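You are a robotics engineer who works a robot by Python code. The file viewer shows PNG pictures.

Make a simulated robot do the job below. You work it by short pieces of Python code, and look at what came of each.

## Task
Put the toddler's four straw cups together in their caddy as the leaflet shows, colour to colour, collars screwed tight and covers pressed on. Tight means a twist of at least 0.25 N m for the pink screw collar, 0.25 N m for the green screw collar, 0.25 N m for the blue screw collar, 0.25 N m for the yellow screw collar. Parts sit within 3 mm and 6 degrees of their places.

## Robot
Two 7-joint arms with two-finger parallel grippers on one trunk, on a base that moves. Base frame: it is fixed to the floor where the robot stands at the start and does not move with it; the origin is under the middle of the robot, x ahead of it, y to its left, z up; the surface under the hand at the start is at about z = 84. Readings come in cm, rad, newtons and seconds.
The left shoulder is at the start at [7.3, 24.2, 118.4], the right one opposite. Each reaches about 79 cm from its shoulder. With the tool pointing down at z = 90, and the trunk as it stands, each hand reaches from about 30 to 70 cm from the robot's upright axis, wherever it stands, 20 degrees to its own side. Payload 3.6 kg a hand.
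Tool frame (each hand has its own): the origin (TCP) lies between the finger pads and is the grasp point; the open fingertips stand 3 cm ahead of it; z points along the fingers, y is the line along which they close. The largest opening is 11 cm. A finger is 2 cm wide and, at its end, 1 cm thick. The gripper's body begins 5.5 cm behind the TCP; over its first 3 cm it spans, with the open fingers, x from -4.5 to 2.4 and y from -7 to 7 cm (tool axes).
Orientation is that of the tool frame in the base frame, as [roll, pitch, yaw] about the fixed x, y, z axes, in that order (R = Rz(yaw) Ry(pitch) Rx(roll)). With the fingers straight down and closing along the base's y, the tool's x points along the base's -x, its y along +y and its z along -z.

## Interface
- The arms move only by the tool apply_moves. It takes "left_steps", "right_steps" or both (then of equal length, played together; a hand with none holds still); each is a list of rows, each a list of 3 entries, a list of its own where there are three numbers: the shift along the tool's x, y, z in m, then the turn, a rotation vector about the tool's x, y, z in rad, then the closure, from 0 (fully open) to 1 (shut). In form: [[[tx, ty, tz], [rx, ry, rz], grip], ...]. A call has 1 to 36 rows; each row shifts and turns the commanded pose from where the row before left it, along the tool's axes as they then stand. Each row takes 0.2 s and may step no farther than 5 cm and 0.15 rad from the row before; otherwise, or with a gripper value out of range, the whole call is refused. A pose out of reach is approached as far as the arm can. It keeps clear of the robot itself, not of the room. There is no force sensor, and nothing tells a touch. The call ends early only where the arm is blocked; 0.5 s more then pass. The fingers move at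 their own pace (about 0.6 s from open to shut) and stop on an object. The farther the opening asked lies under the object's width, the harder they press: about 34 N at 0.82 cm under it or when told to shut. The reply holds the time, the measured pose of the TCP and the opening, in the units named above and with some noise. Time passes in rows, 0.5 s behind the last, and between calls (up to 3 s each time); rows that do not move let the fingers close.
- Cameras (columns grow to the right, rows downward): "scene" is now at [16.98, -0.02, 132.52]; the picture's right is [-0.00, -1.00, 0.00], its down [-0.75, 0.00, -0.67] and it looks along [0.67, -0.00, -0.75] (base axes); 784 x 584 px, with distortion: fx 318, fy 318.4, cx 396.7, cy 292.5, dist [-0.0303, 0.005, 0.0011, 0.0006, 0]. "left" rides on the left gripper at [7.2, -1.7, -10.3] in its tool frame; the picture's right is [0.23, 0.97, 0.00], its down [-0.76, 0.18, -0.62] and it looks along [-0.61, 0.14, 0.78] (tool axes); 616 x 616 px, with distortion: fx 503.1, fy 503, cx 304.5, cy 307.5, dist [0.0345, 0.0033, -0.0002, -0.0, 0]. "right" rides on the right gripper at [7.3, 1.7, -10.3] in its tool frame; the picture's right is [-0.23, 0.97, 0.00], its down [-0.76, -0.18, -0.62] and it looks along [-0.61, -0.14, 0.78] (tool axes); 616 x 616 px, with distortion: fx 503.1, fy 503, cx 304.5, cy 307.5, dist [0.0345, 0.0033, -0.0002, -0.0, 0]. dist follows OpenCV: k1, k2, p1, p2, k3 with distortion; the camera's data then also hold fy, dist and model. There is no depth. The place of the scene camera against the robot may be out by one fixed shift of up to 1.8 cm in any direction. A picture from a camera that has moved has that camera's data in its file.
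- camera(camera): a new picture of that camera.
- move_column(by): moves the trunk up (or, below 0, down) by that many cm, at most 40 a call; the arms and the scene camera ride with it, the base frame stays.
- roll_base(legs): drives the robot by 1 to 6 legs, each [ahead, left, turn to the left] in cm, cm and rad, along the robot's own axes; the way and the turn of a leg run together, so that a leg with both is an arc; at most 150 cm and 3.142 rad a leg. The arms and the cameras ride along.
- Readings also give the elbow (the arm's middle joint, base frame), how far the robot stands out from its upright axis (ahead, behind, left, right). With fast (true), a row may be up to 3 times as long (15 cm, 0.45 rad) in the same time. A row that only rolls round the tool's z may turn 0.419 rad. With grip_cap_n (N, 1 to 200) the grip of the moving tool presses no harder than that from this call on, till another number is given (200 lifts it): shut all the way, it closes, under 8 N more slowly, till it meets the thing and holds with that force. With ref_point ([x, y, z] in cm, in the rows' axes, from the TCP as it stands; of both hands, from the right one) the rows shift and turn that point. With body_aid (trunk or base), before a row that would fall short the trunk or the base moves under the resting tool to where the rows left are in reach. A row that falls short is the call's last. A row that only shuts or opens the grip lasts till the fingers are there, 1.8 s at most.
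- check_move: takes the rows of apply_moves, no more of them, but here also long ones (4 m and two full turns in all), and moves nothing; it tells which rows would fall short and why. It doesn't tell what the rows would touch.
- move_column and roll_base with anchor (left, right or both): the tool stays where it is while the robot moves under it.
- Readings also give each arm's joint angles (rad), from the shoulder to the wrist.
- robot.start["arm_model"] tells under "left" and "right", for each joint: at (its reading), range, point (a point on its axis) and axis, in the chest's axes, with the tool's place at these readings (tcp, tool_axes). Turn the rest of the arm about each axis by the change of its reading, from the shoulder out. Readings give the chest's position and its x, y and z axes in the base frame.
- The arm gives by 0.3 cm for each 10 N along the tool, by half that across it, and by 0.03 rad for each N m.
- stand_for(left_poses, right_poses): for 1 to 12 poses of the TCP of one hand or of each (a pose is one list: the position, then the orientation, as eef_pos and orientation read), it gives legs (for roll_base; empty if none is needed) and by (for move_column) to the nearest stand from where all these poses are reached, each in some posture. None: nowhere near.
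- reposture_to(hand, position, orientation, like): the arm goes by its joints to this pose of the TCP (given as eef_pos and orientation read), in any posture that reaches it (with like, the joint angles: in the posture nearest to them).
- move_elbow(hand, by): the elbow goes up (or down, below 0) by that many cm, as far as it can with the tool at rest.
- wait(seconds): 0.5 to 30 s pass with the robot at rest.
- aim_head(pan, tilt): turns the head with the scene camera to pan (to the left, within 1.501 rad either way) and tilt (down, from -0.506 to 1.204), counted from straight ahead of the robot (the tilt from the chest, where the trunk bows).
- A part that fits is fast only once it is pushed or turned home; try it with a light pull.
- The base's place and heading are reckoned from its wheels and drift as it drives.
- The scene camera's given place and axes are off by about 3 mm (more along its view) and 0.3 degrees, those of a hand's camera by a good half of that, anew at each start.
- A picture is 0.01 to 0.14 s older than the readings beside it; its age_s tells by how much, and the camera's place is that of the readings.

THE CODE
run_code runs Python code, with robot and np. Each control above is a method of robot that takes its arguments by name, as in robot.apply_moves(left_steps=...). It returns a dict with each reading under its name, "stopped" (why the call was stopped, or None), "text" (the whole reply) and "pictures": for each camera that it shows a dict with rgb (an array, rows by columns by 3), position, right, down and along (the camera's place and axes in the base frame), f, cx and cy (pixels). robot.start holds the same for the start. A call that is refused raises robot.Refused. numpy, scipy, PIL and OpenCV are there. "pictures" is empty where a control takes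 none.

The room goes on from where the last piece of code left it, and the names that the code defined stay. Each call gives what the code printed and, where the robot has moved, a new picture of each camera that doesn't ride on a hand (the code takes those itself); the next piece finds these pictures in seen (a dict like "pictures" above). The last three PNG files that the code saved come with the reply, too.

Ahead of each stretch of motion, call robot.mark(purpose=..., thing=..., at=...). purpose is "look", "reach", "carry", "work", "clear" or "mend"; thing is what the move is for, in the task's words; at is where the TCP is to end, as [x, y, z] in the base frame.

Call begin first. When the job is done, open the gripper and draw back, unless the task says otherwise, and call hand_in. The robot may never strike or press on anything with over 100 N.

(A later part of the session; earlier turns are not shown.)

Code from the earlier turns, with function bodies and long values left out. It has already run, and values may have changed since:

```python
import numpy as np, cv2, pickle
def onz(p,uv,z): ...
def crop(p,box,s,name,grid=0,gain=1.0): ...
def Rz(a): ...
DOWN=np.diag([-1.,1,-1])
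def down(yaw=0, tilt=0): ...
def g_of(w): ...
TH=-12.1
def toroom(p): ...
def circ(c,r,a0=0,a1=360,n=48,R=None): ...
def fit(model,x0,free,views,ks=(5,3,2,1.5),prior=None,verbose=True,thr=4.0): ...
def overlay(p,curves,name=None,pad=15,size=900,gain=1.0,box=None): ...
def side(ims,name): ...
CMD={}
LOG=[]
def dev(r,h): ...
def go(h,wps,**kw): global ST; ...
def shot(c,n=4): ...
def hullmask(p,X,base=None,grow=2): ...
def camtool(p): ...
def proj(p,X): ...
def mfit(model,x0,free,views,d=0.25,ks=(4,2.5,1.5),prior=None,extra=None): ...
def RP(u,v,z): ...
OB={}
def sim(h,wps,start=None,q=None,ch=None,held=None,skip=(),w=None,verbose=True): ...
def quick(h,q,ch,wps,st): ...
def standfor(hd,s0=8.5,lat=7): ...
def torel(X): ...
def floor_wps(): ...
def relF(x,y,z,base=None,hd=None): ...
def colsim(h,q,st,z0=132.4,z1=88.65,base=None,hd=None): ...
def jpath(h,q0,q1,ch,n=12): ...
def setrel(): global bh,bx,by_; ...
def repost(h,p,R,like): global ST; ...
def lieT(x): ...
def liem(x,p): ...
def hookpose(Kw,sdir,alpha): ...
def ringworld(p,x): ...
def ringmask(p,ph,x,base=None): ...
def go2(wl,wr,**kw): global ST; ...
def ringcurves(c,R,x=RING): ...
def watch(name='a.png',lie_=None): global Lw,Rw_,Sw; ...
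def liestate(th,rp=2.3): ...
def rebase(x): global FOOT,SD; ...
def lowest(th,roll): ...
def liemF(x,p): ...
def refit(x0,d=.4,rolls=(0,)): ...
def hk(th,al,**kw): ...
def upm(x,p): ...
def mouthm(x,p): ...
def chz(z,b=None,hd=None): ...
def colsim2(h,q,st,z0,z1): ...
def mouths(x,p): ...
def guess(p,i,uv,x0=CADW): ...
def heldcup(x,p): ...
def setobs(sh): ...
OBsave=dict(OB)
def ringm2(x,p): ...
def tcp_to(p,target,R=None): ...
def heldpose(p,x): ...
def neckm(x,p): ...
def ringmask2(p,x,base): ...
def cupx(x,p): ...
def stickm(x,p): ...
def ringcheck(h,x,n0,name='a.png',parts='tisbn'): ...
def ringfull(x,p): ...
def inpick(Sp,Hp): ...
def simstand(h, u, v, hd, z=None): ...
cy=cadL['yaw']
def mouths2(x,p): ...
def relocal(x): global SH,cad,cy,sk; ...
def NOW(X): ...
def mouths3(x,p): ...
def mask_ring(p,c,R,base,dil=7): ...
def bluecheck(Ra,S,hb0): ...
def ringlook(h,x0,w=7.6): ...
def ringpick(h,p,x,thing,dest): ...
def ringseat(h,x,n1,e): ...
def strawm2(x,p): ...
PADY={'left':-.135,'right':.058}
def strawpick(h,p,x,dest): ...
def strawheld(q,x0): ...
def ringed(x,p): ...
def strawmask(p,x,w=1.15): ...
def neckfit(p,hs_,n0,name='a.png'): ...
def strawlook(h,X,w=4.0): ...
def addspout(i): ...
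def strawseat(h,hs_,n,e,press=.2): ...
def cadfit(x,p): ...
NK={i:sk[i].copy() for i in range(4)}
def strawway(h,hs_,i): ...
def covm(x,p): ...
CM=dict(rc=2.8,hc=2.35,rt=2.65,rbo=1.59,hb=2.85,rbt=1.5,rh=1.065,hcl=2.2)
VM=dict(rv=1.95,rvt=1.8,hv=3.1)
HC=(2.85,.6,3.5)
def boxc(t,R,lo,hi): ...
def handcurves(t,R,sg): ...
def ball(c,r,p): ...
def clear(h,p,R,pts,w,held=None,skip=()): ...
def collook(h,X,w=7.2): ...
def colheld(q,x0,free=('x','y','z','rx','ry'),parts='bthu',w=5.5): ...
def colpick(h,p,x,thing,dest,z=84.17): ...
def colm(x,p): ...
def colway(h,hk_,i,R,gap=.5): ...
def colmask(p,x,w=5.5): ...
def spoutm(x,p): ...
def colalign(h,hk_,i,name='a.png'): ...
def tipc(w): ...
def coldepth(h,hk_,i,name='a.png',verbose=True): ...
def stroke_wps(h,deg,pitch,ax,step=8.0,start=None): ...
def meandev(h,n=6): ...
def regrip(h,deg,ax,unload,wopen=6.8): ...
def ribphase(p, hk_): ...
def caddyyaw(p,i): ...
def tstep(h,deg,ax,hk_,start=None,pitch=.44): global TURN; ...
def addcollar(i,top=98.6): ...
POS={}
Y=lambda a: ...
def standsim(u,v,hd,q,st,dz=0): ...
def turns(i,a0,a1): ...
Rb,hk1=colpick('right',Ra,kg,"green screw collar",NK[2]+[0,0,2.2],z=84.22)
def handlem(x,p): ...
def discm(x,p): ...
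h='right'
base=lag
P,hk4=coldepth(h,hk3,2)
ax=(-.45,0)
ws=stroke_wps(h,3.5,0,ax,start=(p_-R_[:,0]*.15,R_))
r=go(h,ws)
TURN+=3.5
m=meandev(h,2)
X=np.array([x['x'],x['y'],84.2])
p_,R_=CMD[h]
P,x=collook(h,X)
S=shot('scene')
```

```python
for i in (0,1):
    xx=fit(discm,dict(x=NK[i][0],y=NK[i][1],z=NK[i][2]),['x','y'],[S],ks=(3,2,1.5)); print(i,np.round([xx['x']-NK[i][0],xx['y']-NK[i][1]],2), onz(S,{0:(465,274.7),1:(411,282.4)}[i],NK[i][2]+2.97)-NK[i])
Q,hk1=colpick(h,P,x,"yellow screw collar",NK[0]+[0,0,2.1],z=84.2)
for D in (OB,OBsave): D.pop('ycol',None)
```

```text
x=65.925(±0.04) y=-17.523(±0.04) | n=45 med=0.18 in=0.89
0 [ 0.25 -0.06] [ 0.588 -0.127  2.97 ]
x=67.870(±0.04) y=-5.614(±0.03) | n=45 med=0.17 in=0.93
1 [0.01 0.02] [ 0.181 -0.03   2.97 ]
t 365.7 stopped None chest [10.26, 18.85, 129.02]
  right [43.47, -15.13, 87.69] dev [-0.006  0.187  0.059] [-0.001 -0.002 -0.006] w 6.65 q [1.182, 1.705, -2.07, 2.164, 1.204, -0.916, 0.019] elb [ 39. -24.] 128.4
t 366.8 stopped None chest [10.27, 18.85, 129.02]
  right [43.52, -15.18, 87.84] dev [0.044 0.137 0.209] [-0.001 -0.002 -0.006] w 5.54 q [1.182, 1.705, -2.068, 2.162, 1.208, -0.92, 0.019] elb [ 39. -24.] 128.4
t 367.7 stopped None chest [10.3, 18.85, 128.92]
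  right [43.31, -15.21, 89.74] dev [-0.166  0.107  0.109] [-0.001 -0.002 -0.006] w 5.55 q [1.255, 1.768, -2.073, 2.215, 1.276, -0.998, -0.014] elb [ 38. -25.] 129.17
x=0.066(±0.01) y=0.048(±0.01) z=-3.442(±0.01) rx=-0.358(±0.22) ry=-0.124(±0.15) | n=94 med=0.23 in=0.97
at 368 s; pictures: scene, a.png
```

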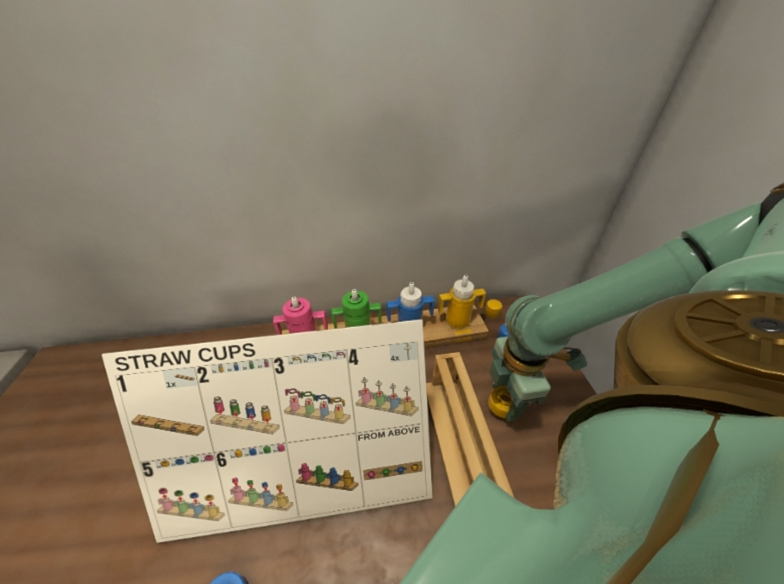

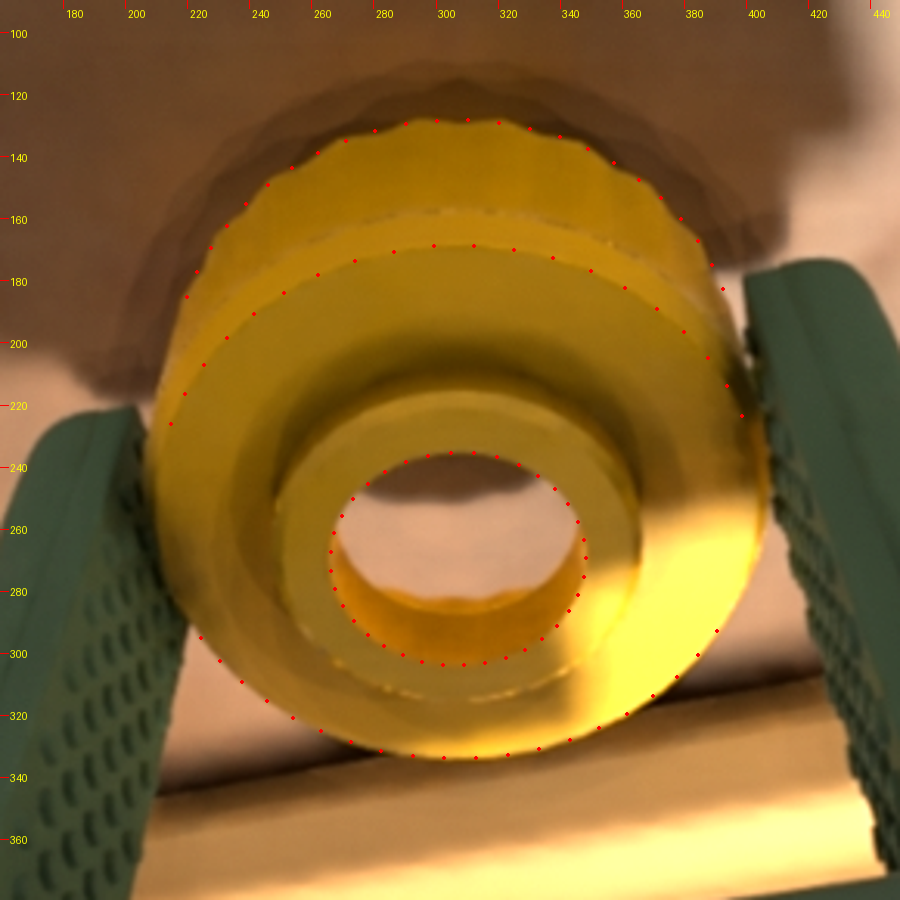

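```python
print('ribs',ribphase(Q,hk1))
NK[0][:2]=[65.92,-17.5]; i=0
T0=colway(h,hk1,i,Y(140))
w2=[dict(p=X+[0,0,12]+Rz(TH)@[5,-1.2,0]),dict(p=np.array([*(T0[:2]-(Rz(TH)@[7,0,0])[:2]),106.0]),R=Y(135)),dict(p=T0+[0,0,3.6],R=Y(140))]
_=sim(h,w2,held=HC)
go(h,w2)
def abovelook(h,hk1,i):
    P=shot(h); hk2,T=colheld(P,hk1,free=('x','y','z'),parts='bth')
    N=NK[i]; Q=Rz(cy+90); P['mask']=colmask(P,hk2)
    for s in (-1,1): P['mask']=hullmask(P,N+np.array([[s*r,y,z] for r in (2.9,5.4) for y in (-1.1,1.1) for z in (-1.9,-6.9)])@Q.T,P['mask'],2)
    P['cparts']='br'; n1=mfit(ringed,dict(x=N[0],y=N[1],z=N[2]),['x','y'],[P],d=.1,ks=(3,2,1.5)); print('fit-N',np.array([n1['x'],n1['y']])-N[:2])
    S=shot('scene'); t,R=camtool(P); c=t+R@DOWN.T@np.array([hk2['x'],hk2['y'],hk2['z']]); print('collar-N',c-N)
    uv=proj(S,N)[0]
    side([overlay(P,ringed(n1,P)+spoutm(n1,P),size=900,box=(120,0,500,380),gain=1.3),overlay(S,[circ(c,2.8),circ(N+[0,0,.2],2.15)],size=800,box=(int(uv[0])-40,int(uv[1])-50,int(uv[0])+40,int(uv[1])+30),gain=1.2)],'a.png')
    return P,hk2,n1,c
P,hk2,n1,c=abovelook(h,hk1,i)
```

```text
ribs (-6.41, 5.1)
[50.5 -6.9] 96.2 err 0.0 lim 0.30 q6min 1.03 q [ 1.32  1.88 -1.84  2.19  1.65 -1.24 -0.22] elb [ 35. -26.] 130 rack:body=3.5
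[61.2 -3.3] 106.0 err 0.0 lim 0.35 q6min 1.29 q [ 1.46  1.69 -1.53  1.9   2.07 -1.72 -0.97] elb [ 40. -23.] 129 spout0:held=3.3 cup0:held=3.7 rack:held=4.4
[68.2 -3.3] 105.3 err 0.0 lim 0.67 q6min 1.72 q [ 1.47  1.51 -1.53  1.57  2.09 -1.73 -1.21] elb [ 45. -20.] 128 spout0:held=1.2 backwall:=3.7 cup0:held=4.0
t 370.6 stopped None chest [10.24, 18.83, 129.14]
  right [65.91, -17.57, 105.51] dev [-0.088 -0.047  0.255] [ 0.003 -0.     0.   ] w 2.85 q [1.429, 1.517, -1.487, 1.573, 2.093, -1.735, -1.21] elb [ 45. -20.] 128.09
x=0.286(±0.02) y=0.056(±0.01) z=-3.724(±0.05) | n=31 med=0.42 in=0.77
x=65.877(±0.01) y=-17.575(±0.01) | n=37 med=0.41 in=0.78
fit-N [-0.043 -0.075]
collar-N [-0.289  0.074  4.144]
at 372 s; pictures: scene, a.png
```

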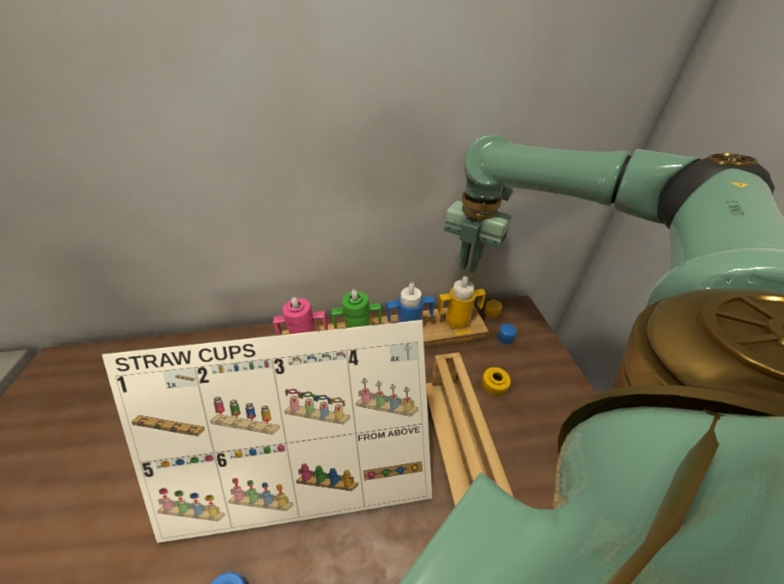

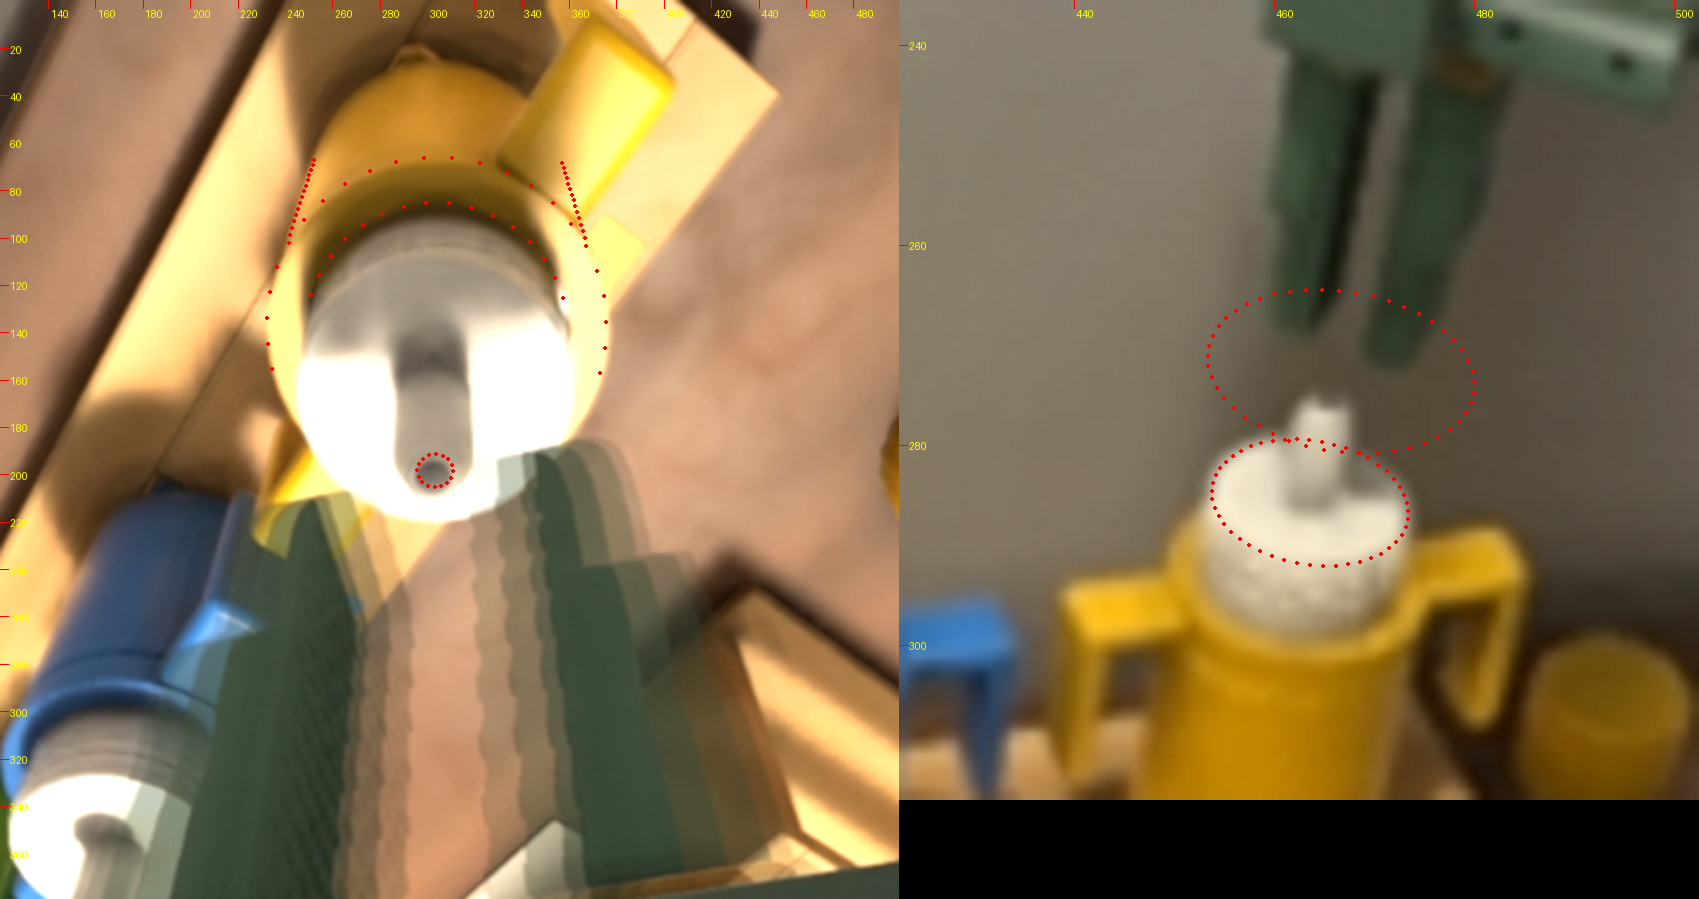

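```python
S=shot('scene'); P=shot(h)
X=onz(S,(497,379),86.5); S['kparts']='bthos'; x=mfit(colm,dict(CM,x=X[0],y=X[1],z=84.2),['x','y'],[S],d=.3,ks=(3,2,1.5)); X=np.array([x['x'],x['y'],84.2]); print(X,toroom(X),'moved',X-POS['ycol'])
for k in ('bcov','ycov'):
    xx=mfit(covm,dict(VM,x=POS[k][0],y=POS[k][1],z=84.2),['x','y'],[S],d=.3,ks=(3,2,1.5)); print(k,np.array([xx['x'],xx['y']])-POS[k][:2])
side([overlay(S,colm(x,S),size=900,box=(420,280,560,420),gain=1.3),crop(P,(0,0,616,616),1.45,None,50,1.1)],'a.png')
for l in LOG[-5:]: print(l[2]['time_s'],l[2]['right_gripper_width'])
```

```text
x=48.659(±0.03) y=-17.302(±0.03) | n=123 med=0.38 in=0.94
[ 48.659 -17.302  84.2  ] [51.204 -6.717] moved [ 5.404 -2.209  0.   ]
x=58.567(±0.04) y=-26.935(±0.04) | n=72 med=0.33 in=1.00
bcov [ 0.281 -0.202]
x=67.037(±0.05) y=-28.839(±0.04) | n=69 med=0.23 in=0.91
ycov [ 0.419 -0.218]
364.5 7.28
365.7 6.65
366.8 5.54
367.7 5.55
370.6 2.85
at 372 s; pictures: a.png
```

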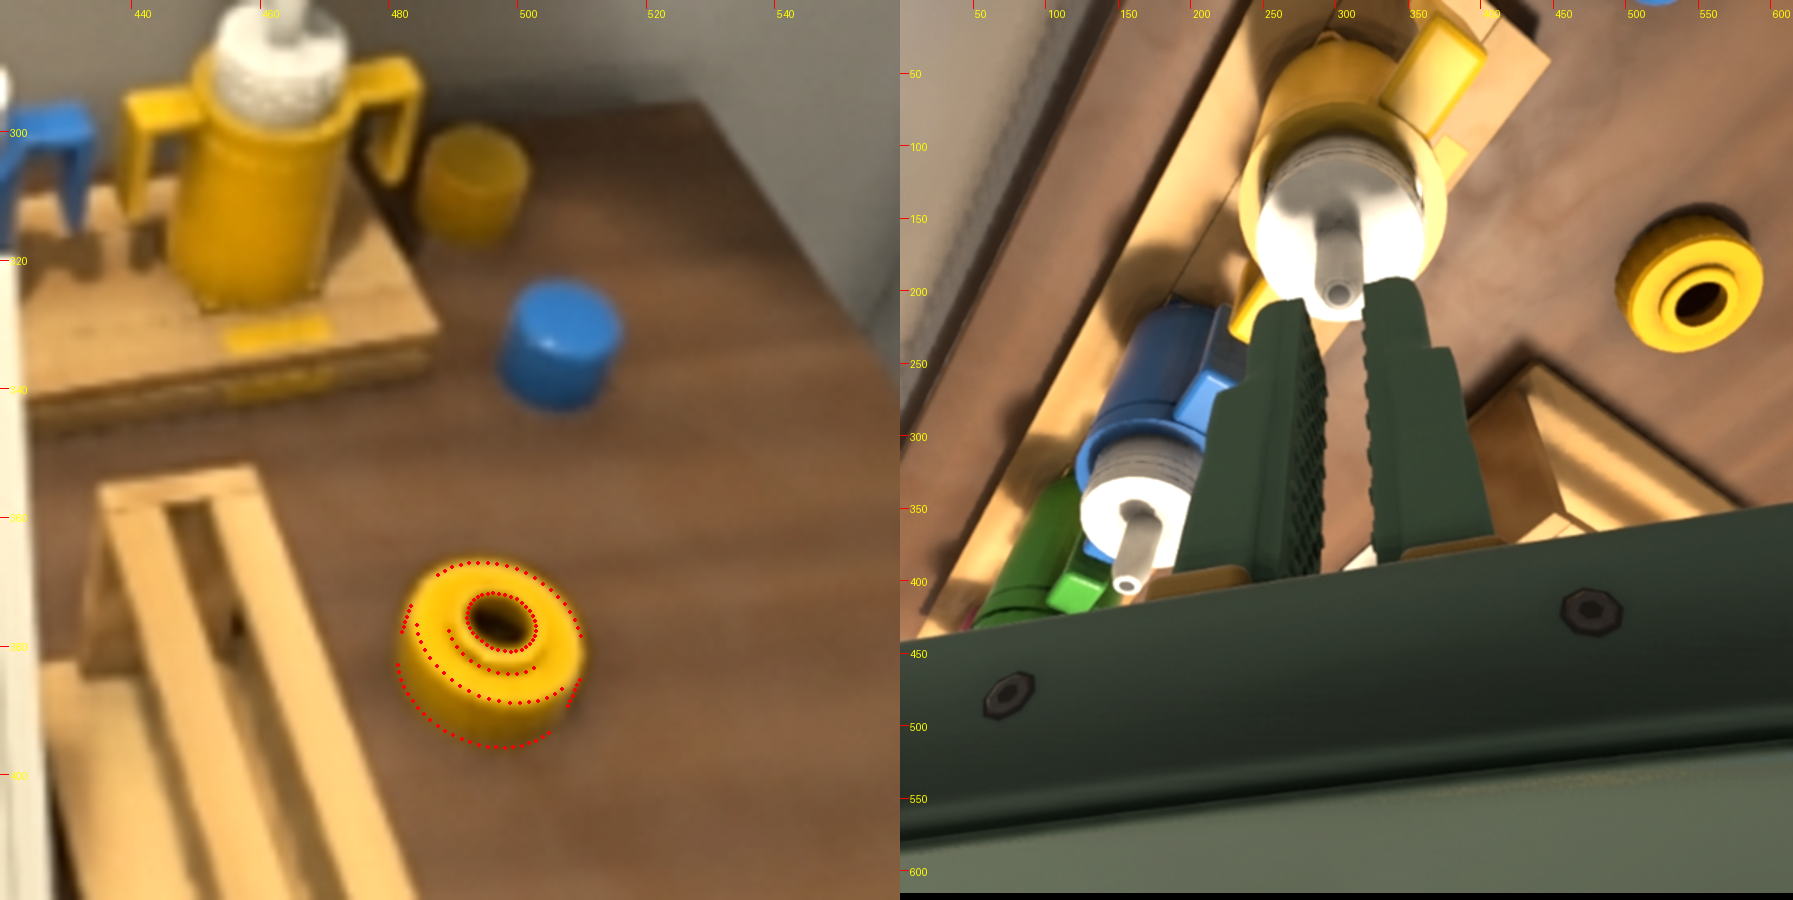

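```python
POS['ycol']=X
w1=[dict(p=RP(59,-5.5,104),R=Y(122),g=g_of(7.2)),dict(p=X+[0,0,12]+Rz(TH)@[1.5,0,0],R=Y(105)),dict(p=X+[0,0,8.5])]
_=sim(h,w1+[dict(p=X+[0,0,3.5])],w=1.2)
robot.mark(purpose="mend",thing="yellow screw collar",at=[float(v) for v in X+[0,0,3.5]])
go(h,w1,grip_cap_n=24)
P,x=collook(h,X)
```

```text
[59.  -5.5] 104.0 err 0.0 lim 0.55 q6min 1.59 q [ 1.37  1.77 -1.55  1.97  2.   -1.59 -0.82] elb [ 38. -24.] 130 spout0:fing=1.2 cup0:fing=3.6 backwall:=5.3
[52.7 -6.7] 96.2 err 0.0 lim 0.41 q6min 1.22 q [ 1.27  1.83 -1.78  2.11  1.68 -1.22 -0.52] elb [ 37. -25.] 130 cup0:fing=3.8 spout0:fing=4.4
[51.2 -6.7] 92.7 err 0.0 lim 0.41 q6min 1.08 q [ 1.24  1.78 -1.88  2.1   1.54 -1.08 -0.49] elb [ 38. -25.] 130 rack:body=5.0
[51.2 -6.7] 87.7 err 0.0 lim 0.44 q6min 0.91 q [ 1.19  1.66 -1.99  1.98  1.42 -0.91 -0.47] elb [ 40. -23.] 128 rack:body=2.9
t 373.8 stopped None chest [10.26, 18.77, 128.77]
  right [48.5, -17.33, 92.76] dev [-0.159 -0.028  0.06 ] [-0.002 -0.004 -0.003] w 7.14 q [1.276, 1.805, -1.901, 2.115, 1.543, -1.107, -0.482] elb [ 37. -25.] 129.31
x=48.692(±0.00) y=-17.418(±0.01) z=84.355(±0.02) | n=115 med=0.29 in=0.94
in tool [ 0.072 -0.165  8.438]
at 374 s; pictures: scene, b.png
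```

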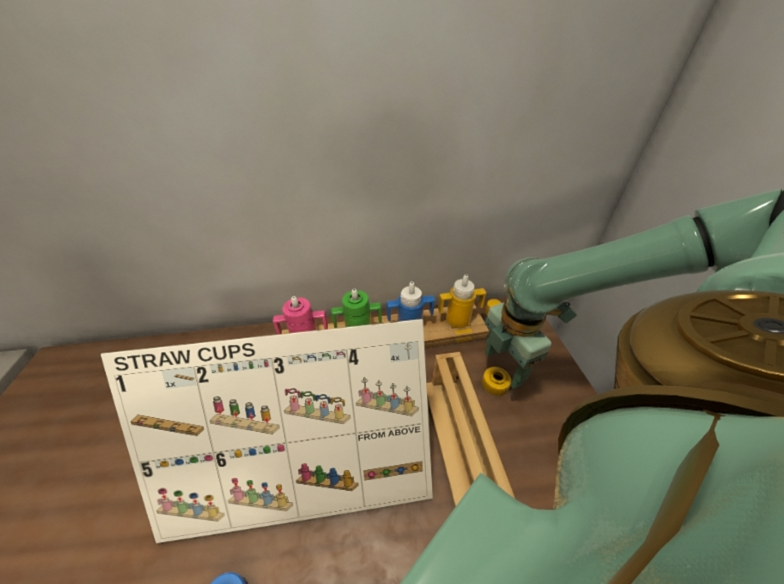

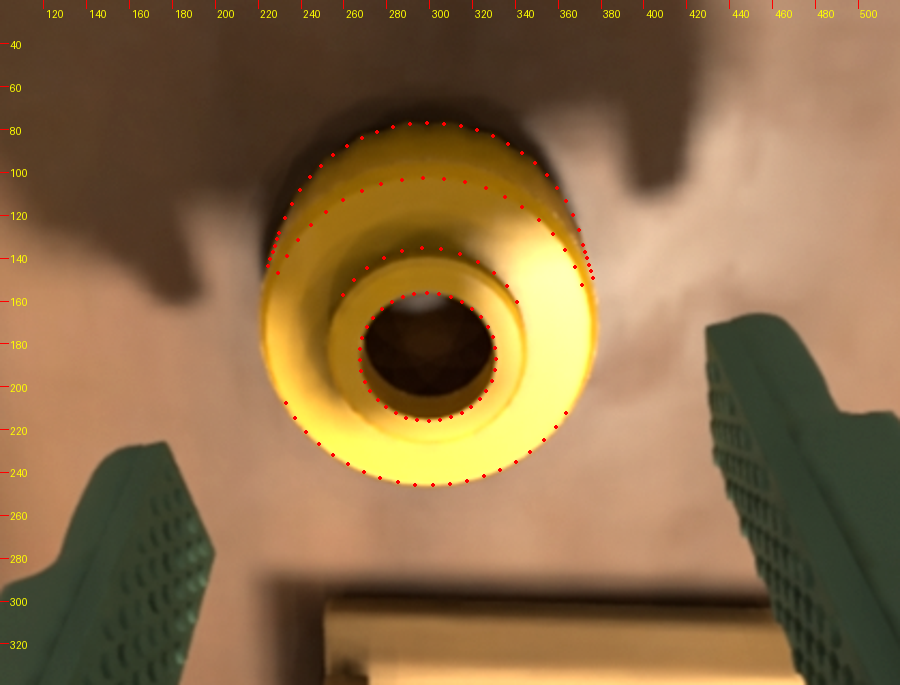

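```python
def colpick(h,p,x,thing,dest,z=84.2,cap=24):
    t,Rt=camtool(p); c=np.array([x['x'],x['y'],z]); yaw=np.degrees(np.arctan2(-Rt[1,0],-Rt[0,0])); a_=tcp_to(p,c+[0,0,3.45]-Rt[:,1]*PADY[h],down(yaw))
    go(h,[dict(a_,n=3,g=g_of(6.6))]); go(h,[dict(g=1,g0=1,n=1)],grip_cap_n=cap)
    robot.mark(purpose="carry",thing=thing,at=[float(v) for v in dest])
    go(h,[dict(d=[0,0,2.0],n=2)])
    q=shot(h); hk_,T=colheld(q,dict(CM,x=0,y=PADY[h],z=-3.45,rx=0,ry=0)); print('ribs',ribphase(q,hk_))
    overlay(T,colm(hk_,T),'a.png',size=900,box=(160,90,450,380),gain=1.4); return q,hk_
Q,hk1=colpick(h,P,x,"yellow screw collar",NK[0]+[0,0,2.1])
```

```text
t 375.2 stopped None chest [10.23, 18.77, 128.77]
  right [48.83, -17.39, 87.61] dev [-0.081 -0.024  0.052] [-0.    -0.002 -0.006] w 6.63 q [1.208, 1.667, -1.991, 1.983, 1.431, -0.918, -0.475] elb [ 40. -23.] 127.9
t 376.5 stopped None chest [10.23, 18.77, 128.77]
  right [48.83, -17.35, 87.59] dev [-0.081  0.016  0.032] [-0.    -0.002 -0.006] w 5.5 q [1.208, 1.665, -1.991, 1.983, 1.431, -0.92, -0.473] elb [ 40. -23.] 127.85
t 377.3 stopped None chest [10.24, 18.77, 128.77]
  right [48.98, -17.39, 89.59] dev [ 0.069 -0.024  0.032] [-0.    -0.002 -0.006] w 5.5 q [1.22, 1.717, -1.944, 2.032, 1.477, -0.99, -0.483] elb [ 39. -24.] 128.58
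x=0.011(±0.01) y=0.053(±0.01) z=-3.265(±0.01) rx=-0.119(±0.21) ry=-0.162(±0.17) | n=81 med=0.19 in=0.94
ribs (-5.16, 5.9)
at 377 s; pictures: scene, a.png
```

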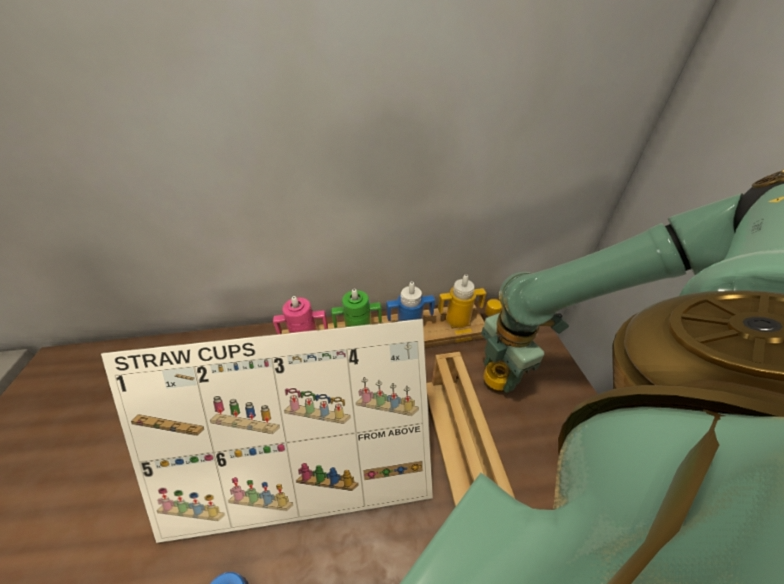

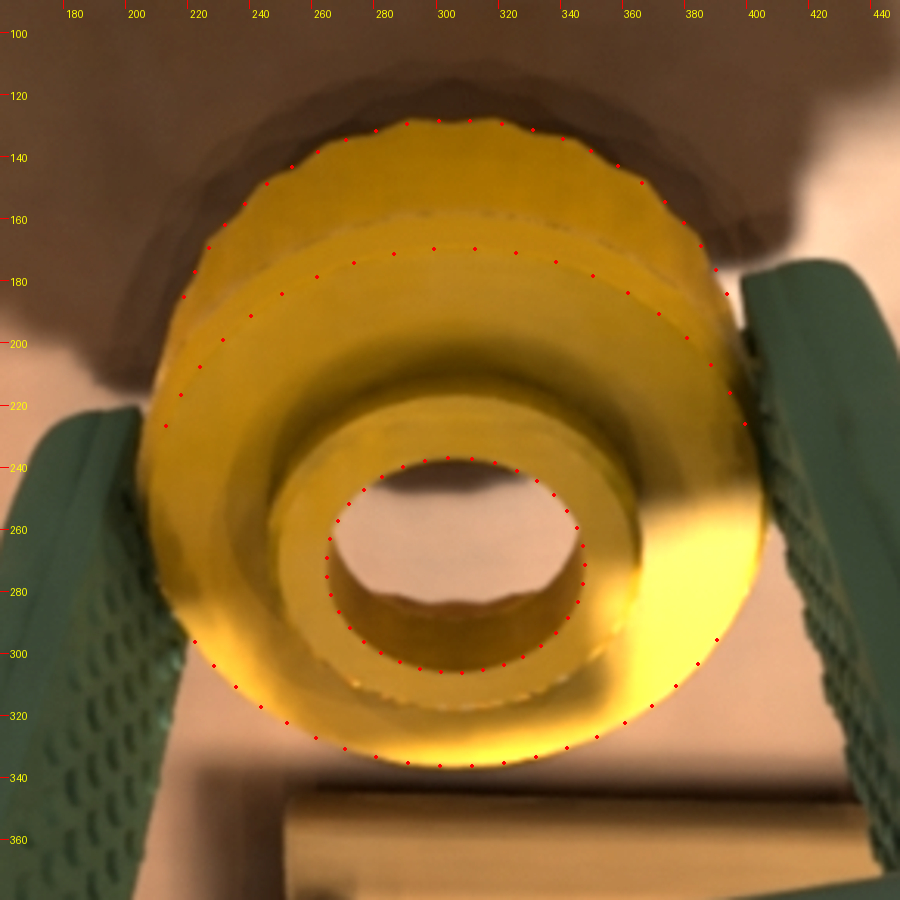

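```python
i=0; NK[0][:2]=[65.89,-17.54]
T0=colway(h,hk1,i,Y(140))
w2=[dict(d=[.2,-.1,1.2],n=1),dict(p=X+[0,0,13]+Rz(TH)@[3,-.5,0],R=Y(112),v=2.8),dict(p=np.array([*(T0[:2]-(Rz(TH)@[6.5,0,0])[:2]),105.6]),R=Y(135),v=2.8),dict(p=T0+[0,0,3.6],R=Y(140),v=2.3)]
_=sim(h,w2,held=HC)
go(h,w2)
P,hk2,n1,c=abovelook(h,hk1,i); print('ribs',ribphase(P,hk2))
```

```text
[51.7 -6.8] 90.8 err 0.0 lim 0.47 q6min 1.03 q [ 1.23  1.74 -1.92  2.05  1.52 -1.03 -0.5 ] elb [ 39. -24.] 129 rack:body=3.6
[54.2 -7.2] 97.2 err 0.0 lim 0.44 q6min 1.08 q [ 1.3   1.84 -1.74  2.07  1.76 -1.28 -0.68] elb [ 36. -25.] 130 rack:body=4.5
[61.6 -3.3] 105.6 err 0.0 lim 0.46 q6min 1.34 q [ 1.42  1.67 -1.5   1.88  2.07 -1.71 -0.98] elb [ 41. -23.] 129 spout0:held=2.8 cup0:held=3.1 rack:held=5.4
[68.1 -3.3] 105.1 err 0.0 lim 0.69 q6min 1.71 q [ 1.43  1.51 -1.49  1.57  2.09 -1.73 -1.21] elb [ 45. -20.] 128 spout0:held=1.0 backwall:=3.7 cup0:held=3.8
t 380.3 stopped None chest [10.16, 18.85, 129.06]
  right [65.82, -17.57, 105.22] dev [-0.118 -0.054  0.142] [-0.007 -0.004 -0.004] w 5.5 q [1.438, 1.518, -1.504, 1.581, 2.079, -1.721, -1.204] elb [ 44. -20.] 128.33
x=0.006(±0.01) y=0.055(±0.00) z=-3.267(±0.01) | n=91 med=0.19 in=0.93
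x=65.824(±0.01) y=-17.474(±0.01) | n=39 med=0.45 in=0.85
fit-N [-0.066  0.066]
collar-N [-0.052 -0.283  4.51 ]
ribs (-3.25, 2.4)
at 380 s; pictures: scene, a.png
```

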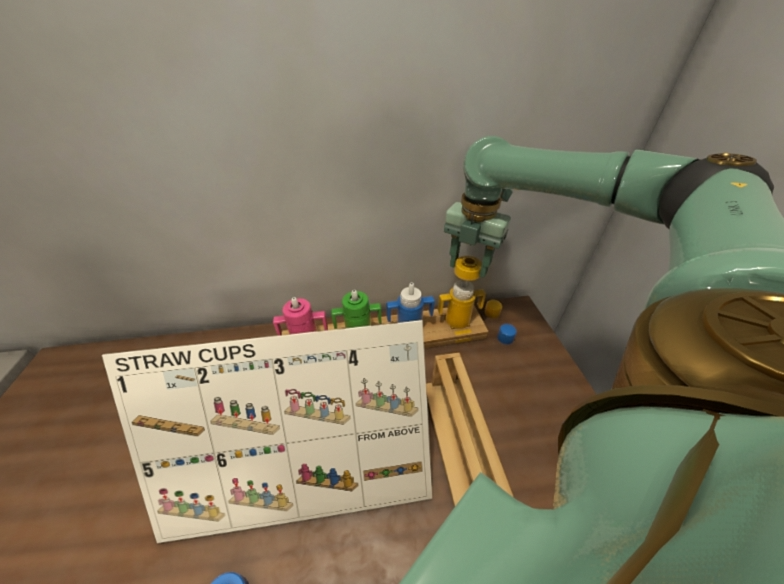

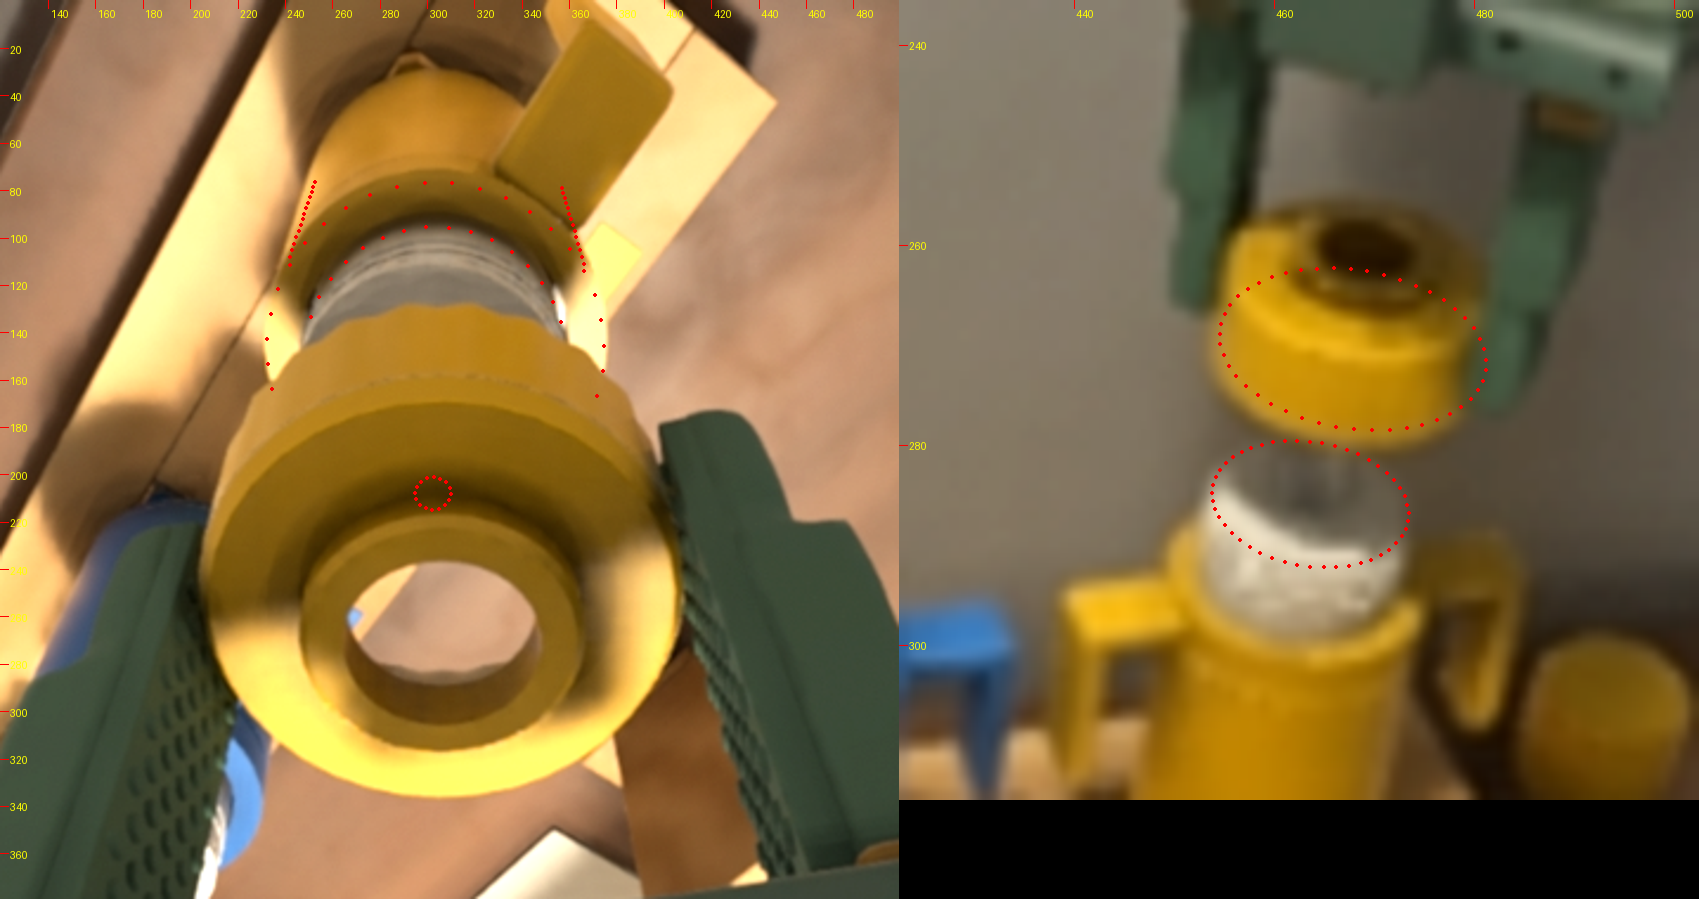

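```python
go(h,[dict(d=[.06,.24,-.9],n=1),dict(d=[0,0,-2.8],n=3)])
P,hk2,n1,s1,c=colalign(h,hk2,i)
```

```text
t 382.0 stopped None chest [10.19, 18.86, 129.06]
  right [65.85, -17.21, 101.56] dev [-0.148  0.066  0.182] [-0.007 -0.004 -0.004] w 5.5 q [1.367, 1.489, -1.538, 1.557, 2.012, -1.583, -1.255] elb [ 45. -19.] 127.85
x=0.011(±0.01) y=0.050(±0.00) z=-3.269(±0.01) | n=91 med=0.22 in=0.96
x=65.894(±0.01) y=-17.417(±0.01) | n=36 med=0.37 in=0.75
x=65.831(±0.01) y=-17.266(±0.01) | n=16 med=0.15 in=1.00
x=65.899(±0.01) y=-17.483(±0.01) z=97.802(±0.04) | n=47 med=0.32 in=0.77
 ring+body: disc top - collar bottom [ 0.059 -0.19  -0.658] tool [-0.182  0.069 -0.659]
 spout: disc top - collar bottom [-0.005 -0.038 -0.658] tool [-0.023  0.027 -0.658]
 both: disc top - collar bottom [ 0.063 -0.256 -0.369] tool [-0.239  0.106 -0.371]
at 382 s; pictures: scene, a.png
```

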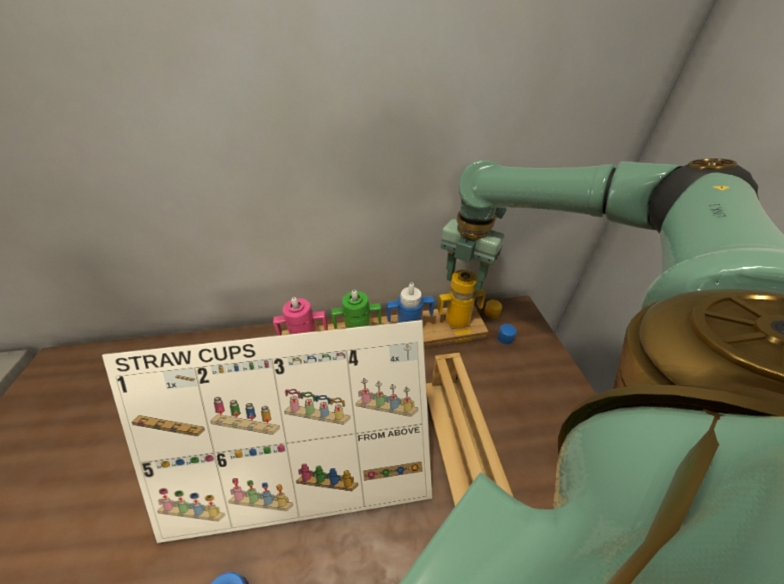

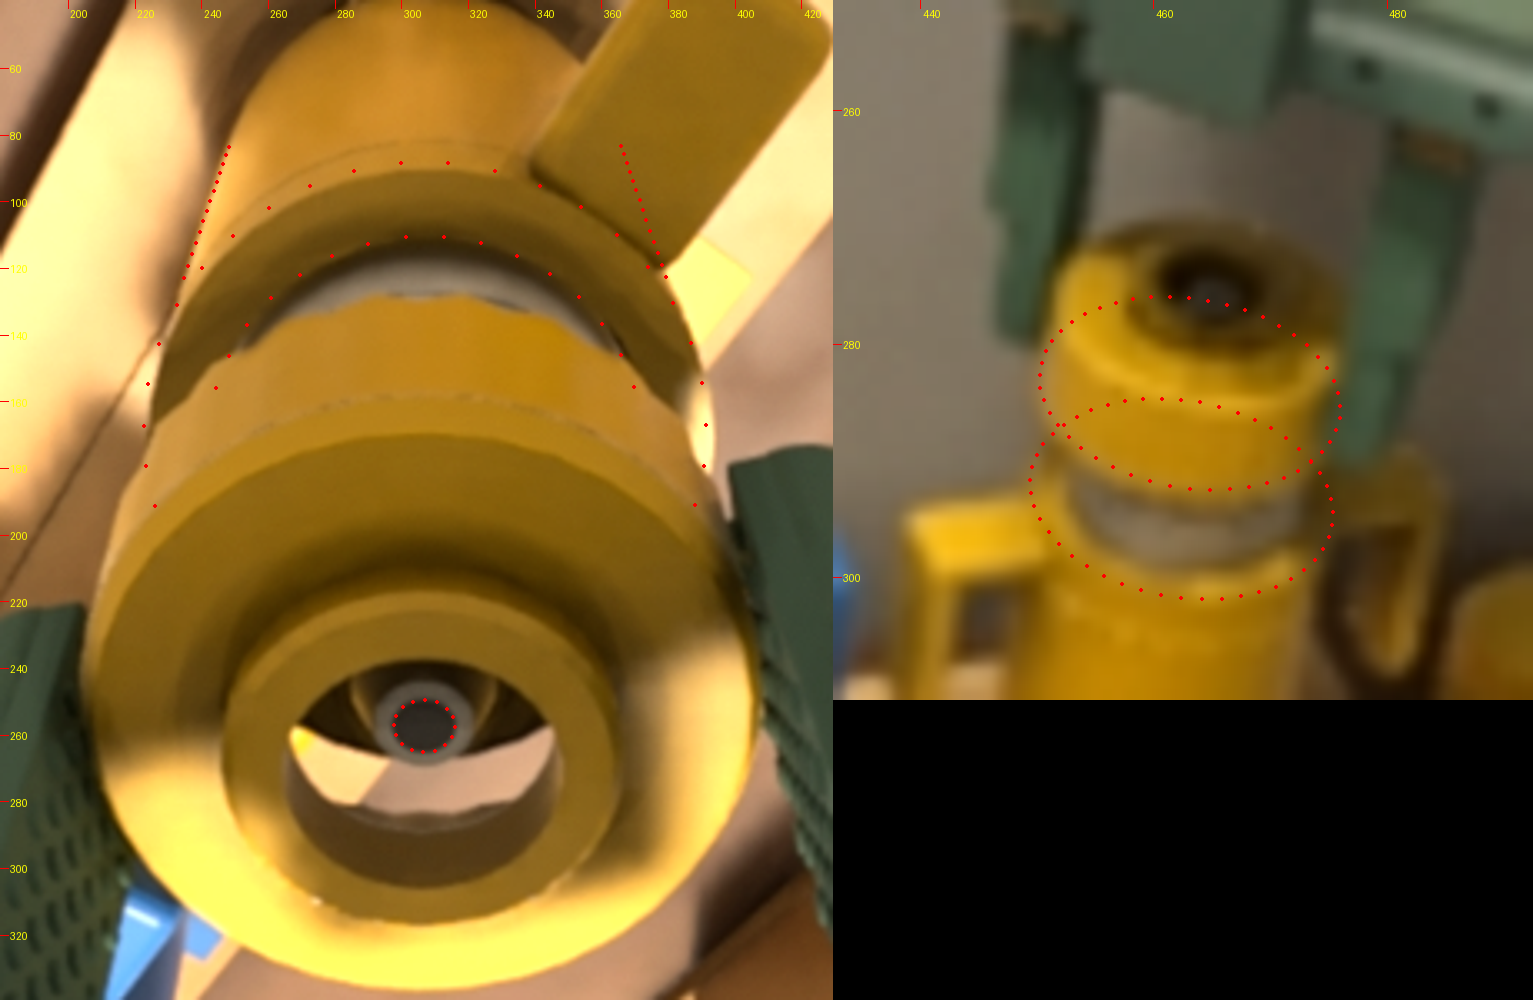

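```python
go(h,[dict(d=[.03,-.11,-.35],n=1),dict(d=[0,0,-1.7],n=4)])
P,hk2=coldepth(h,hk2,i); print(meandev(h,3))
```

```text
t 383.4 stopped None chest [10.06, 18.88, 129.21]
  right [65.84, -17.39, 99.76] dev [-0.188 -0.004  0.432] [-0.007 -0.004 -0.004] w 5.5 q [1.328, 1.471, -1.552, 1.529, 1.988, -1.518, -1.292] elb [ 45. -19.] 127.16
x=0.004(±0.01) y=0.051(±0.01) z=-3.260(±0.01) | n=55 med=0.14 in=0.93
 collar bottom is 1.31 below the disc top (if coaxial); sideways -0.05; by world height 1.31
(array([-0.037, -0.11 ,  0.332]), array([-0.006, -0.004, -0.003]), array([0., 0., 0.]))
at 383 s; pictures: scene, a.png
```

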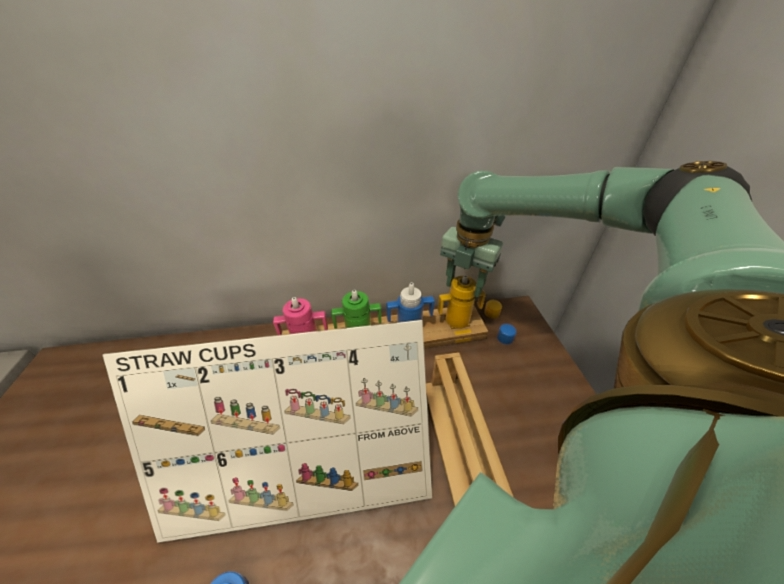

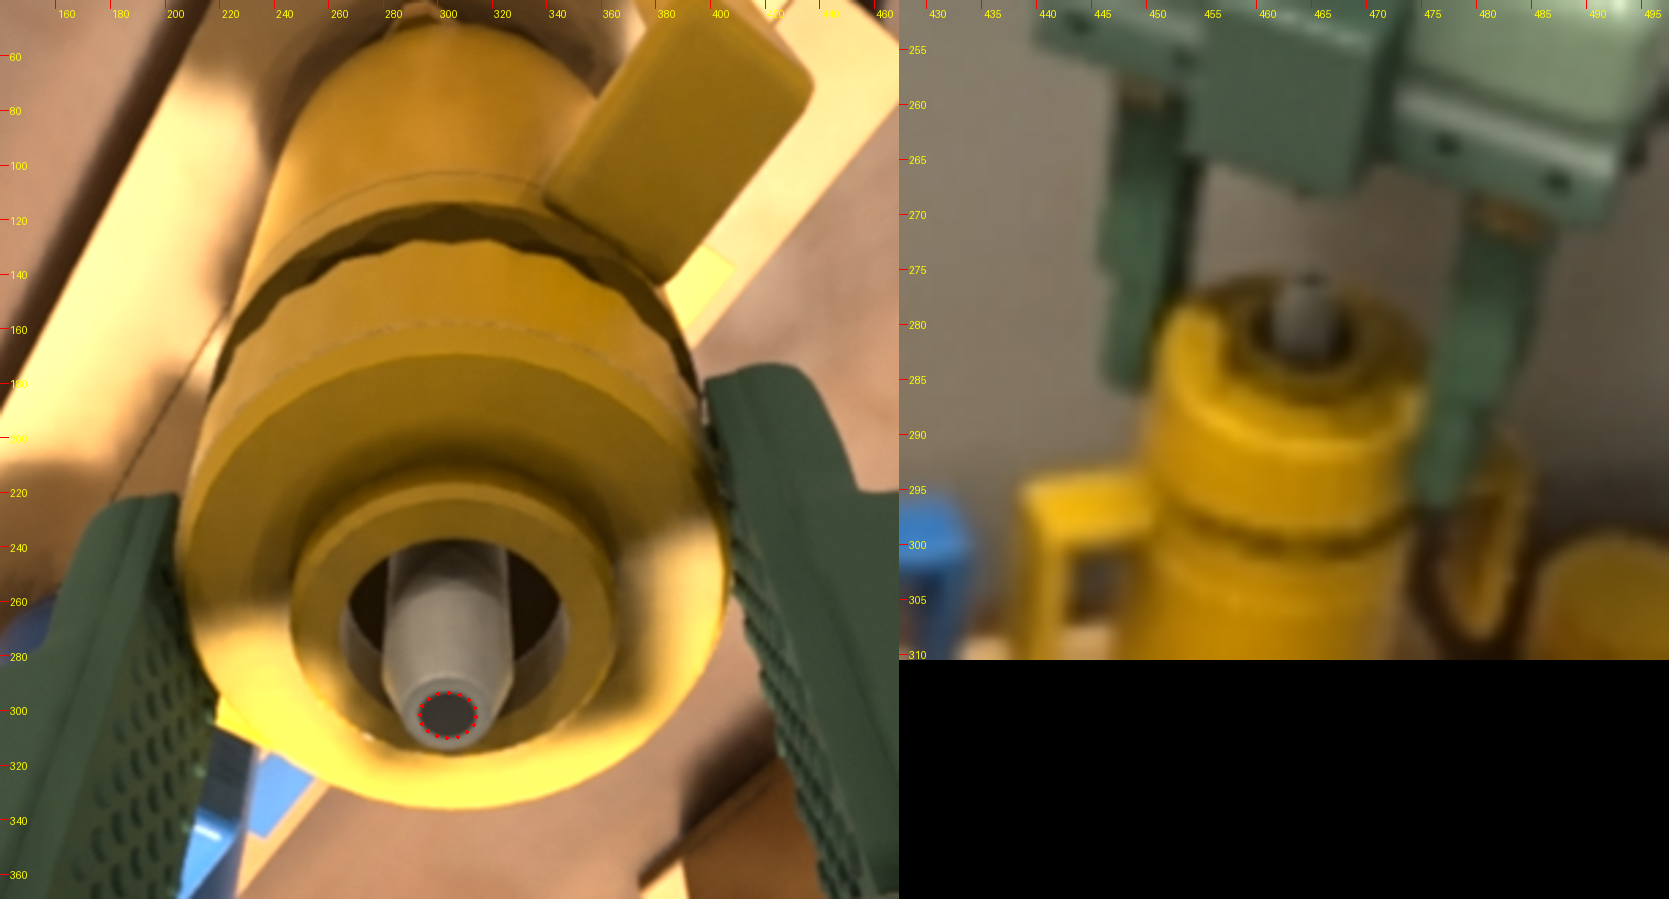

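```python
robot.mark(purpose="work",thing="yellow screw collar",at=[float(v) for v in CMD[h][0]])
ax=(hk2['x']+.03,0); TURN=0; p_,R_=CMD[h]
P,lag=tstep(h,214,ax,hk2,start=(p_-[0,0,.06],R_))
P,hk2=coldepth(h,hk2,i,'b.png')
```

```text
t 389.1 stopped None chest [10.06, 18.9, 129.23]
  right [65.86, -17.32, 99.54] dev [-0.145  0.005  0.533] [-0.002 -0.004 -0.002] w 5.5 q [1.388, 1.47, -1.627, 1.527, 1.99, -1.496, 2.431] elb [ 45. -19.] 127.33
  turn 214: lag -0.0019 -0.0007 dz 0.53 0.53 ribs (-3.59, 6.2)
x=-0.011(±0.01) y=0.055(±0.01) z=-3.263(±0.01) | n=54 med=0.21 in=0.87
 collar bottom is 1.64 below the disc top (if coaxial); sideways 0.10; by world height 1.44
at 389 s; pictures: scene, b.png
```

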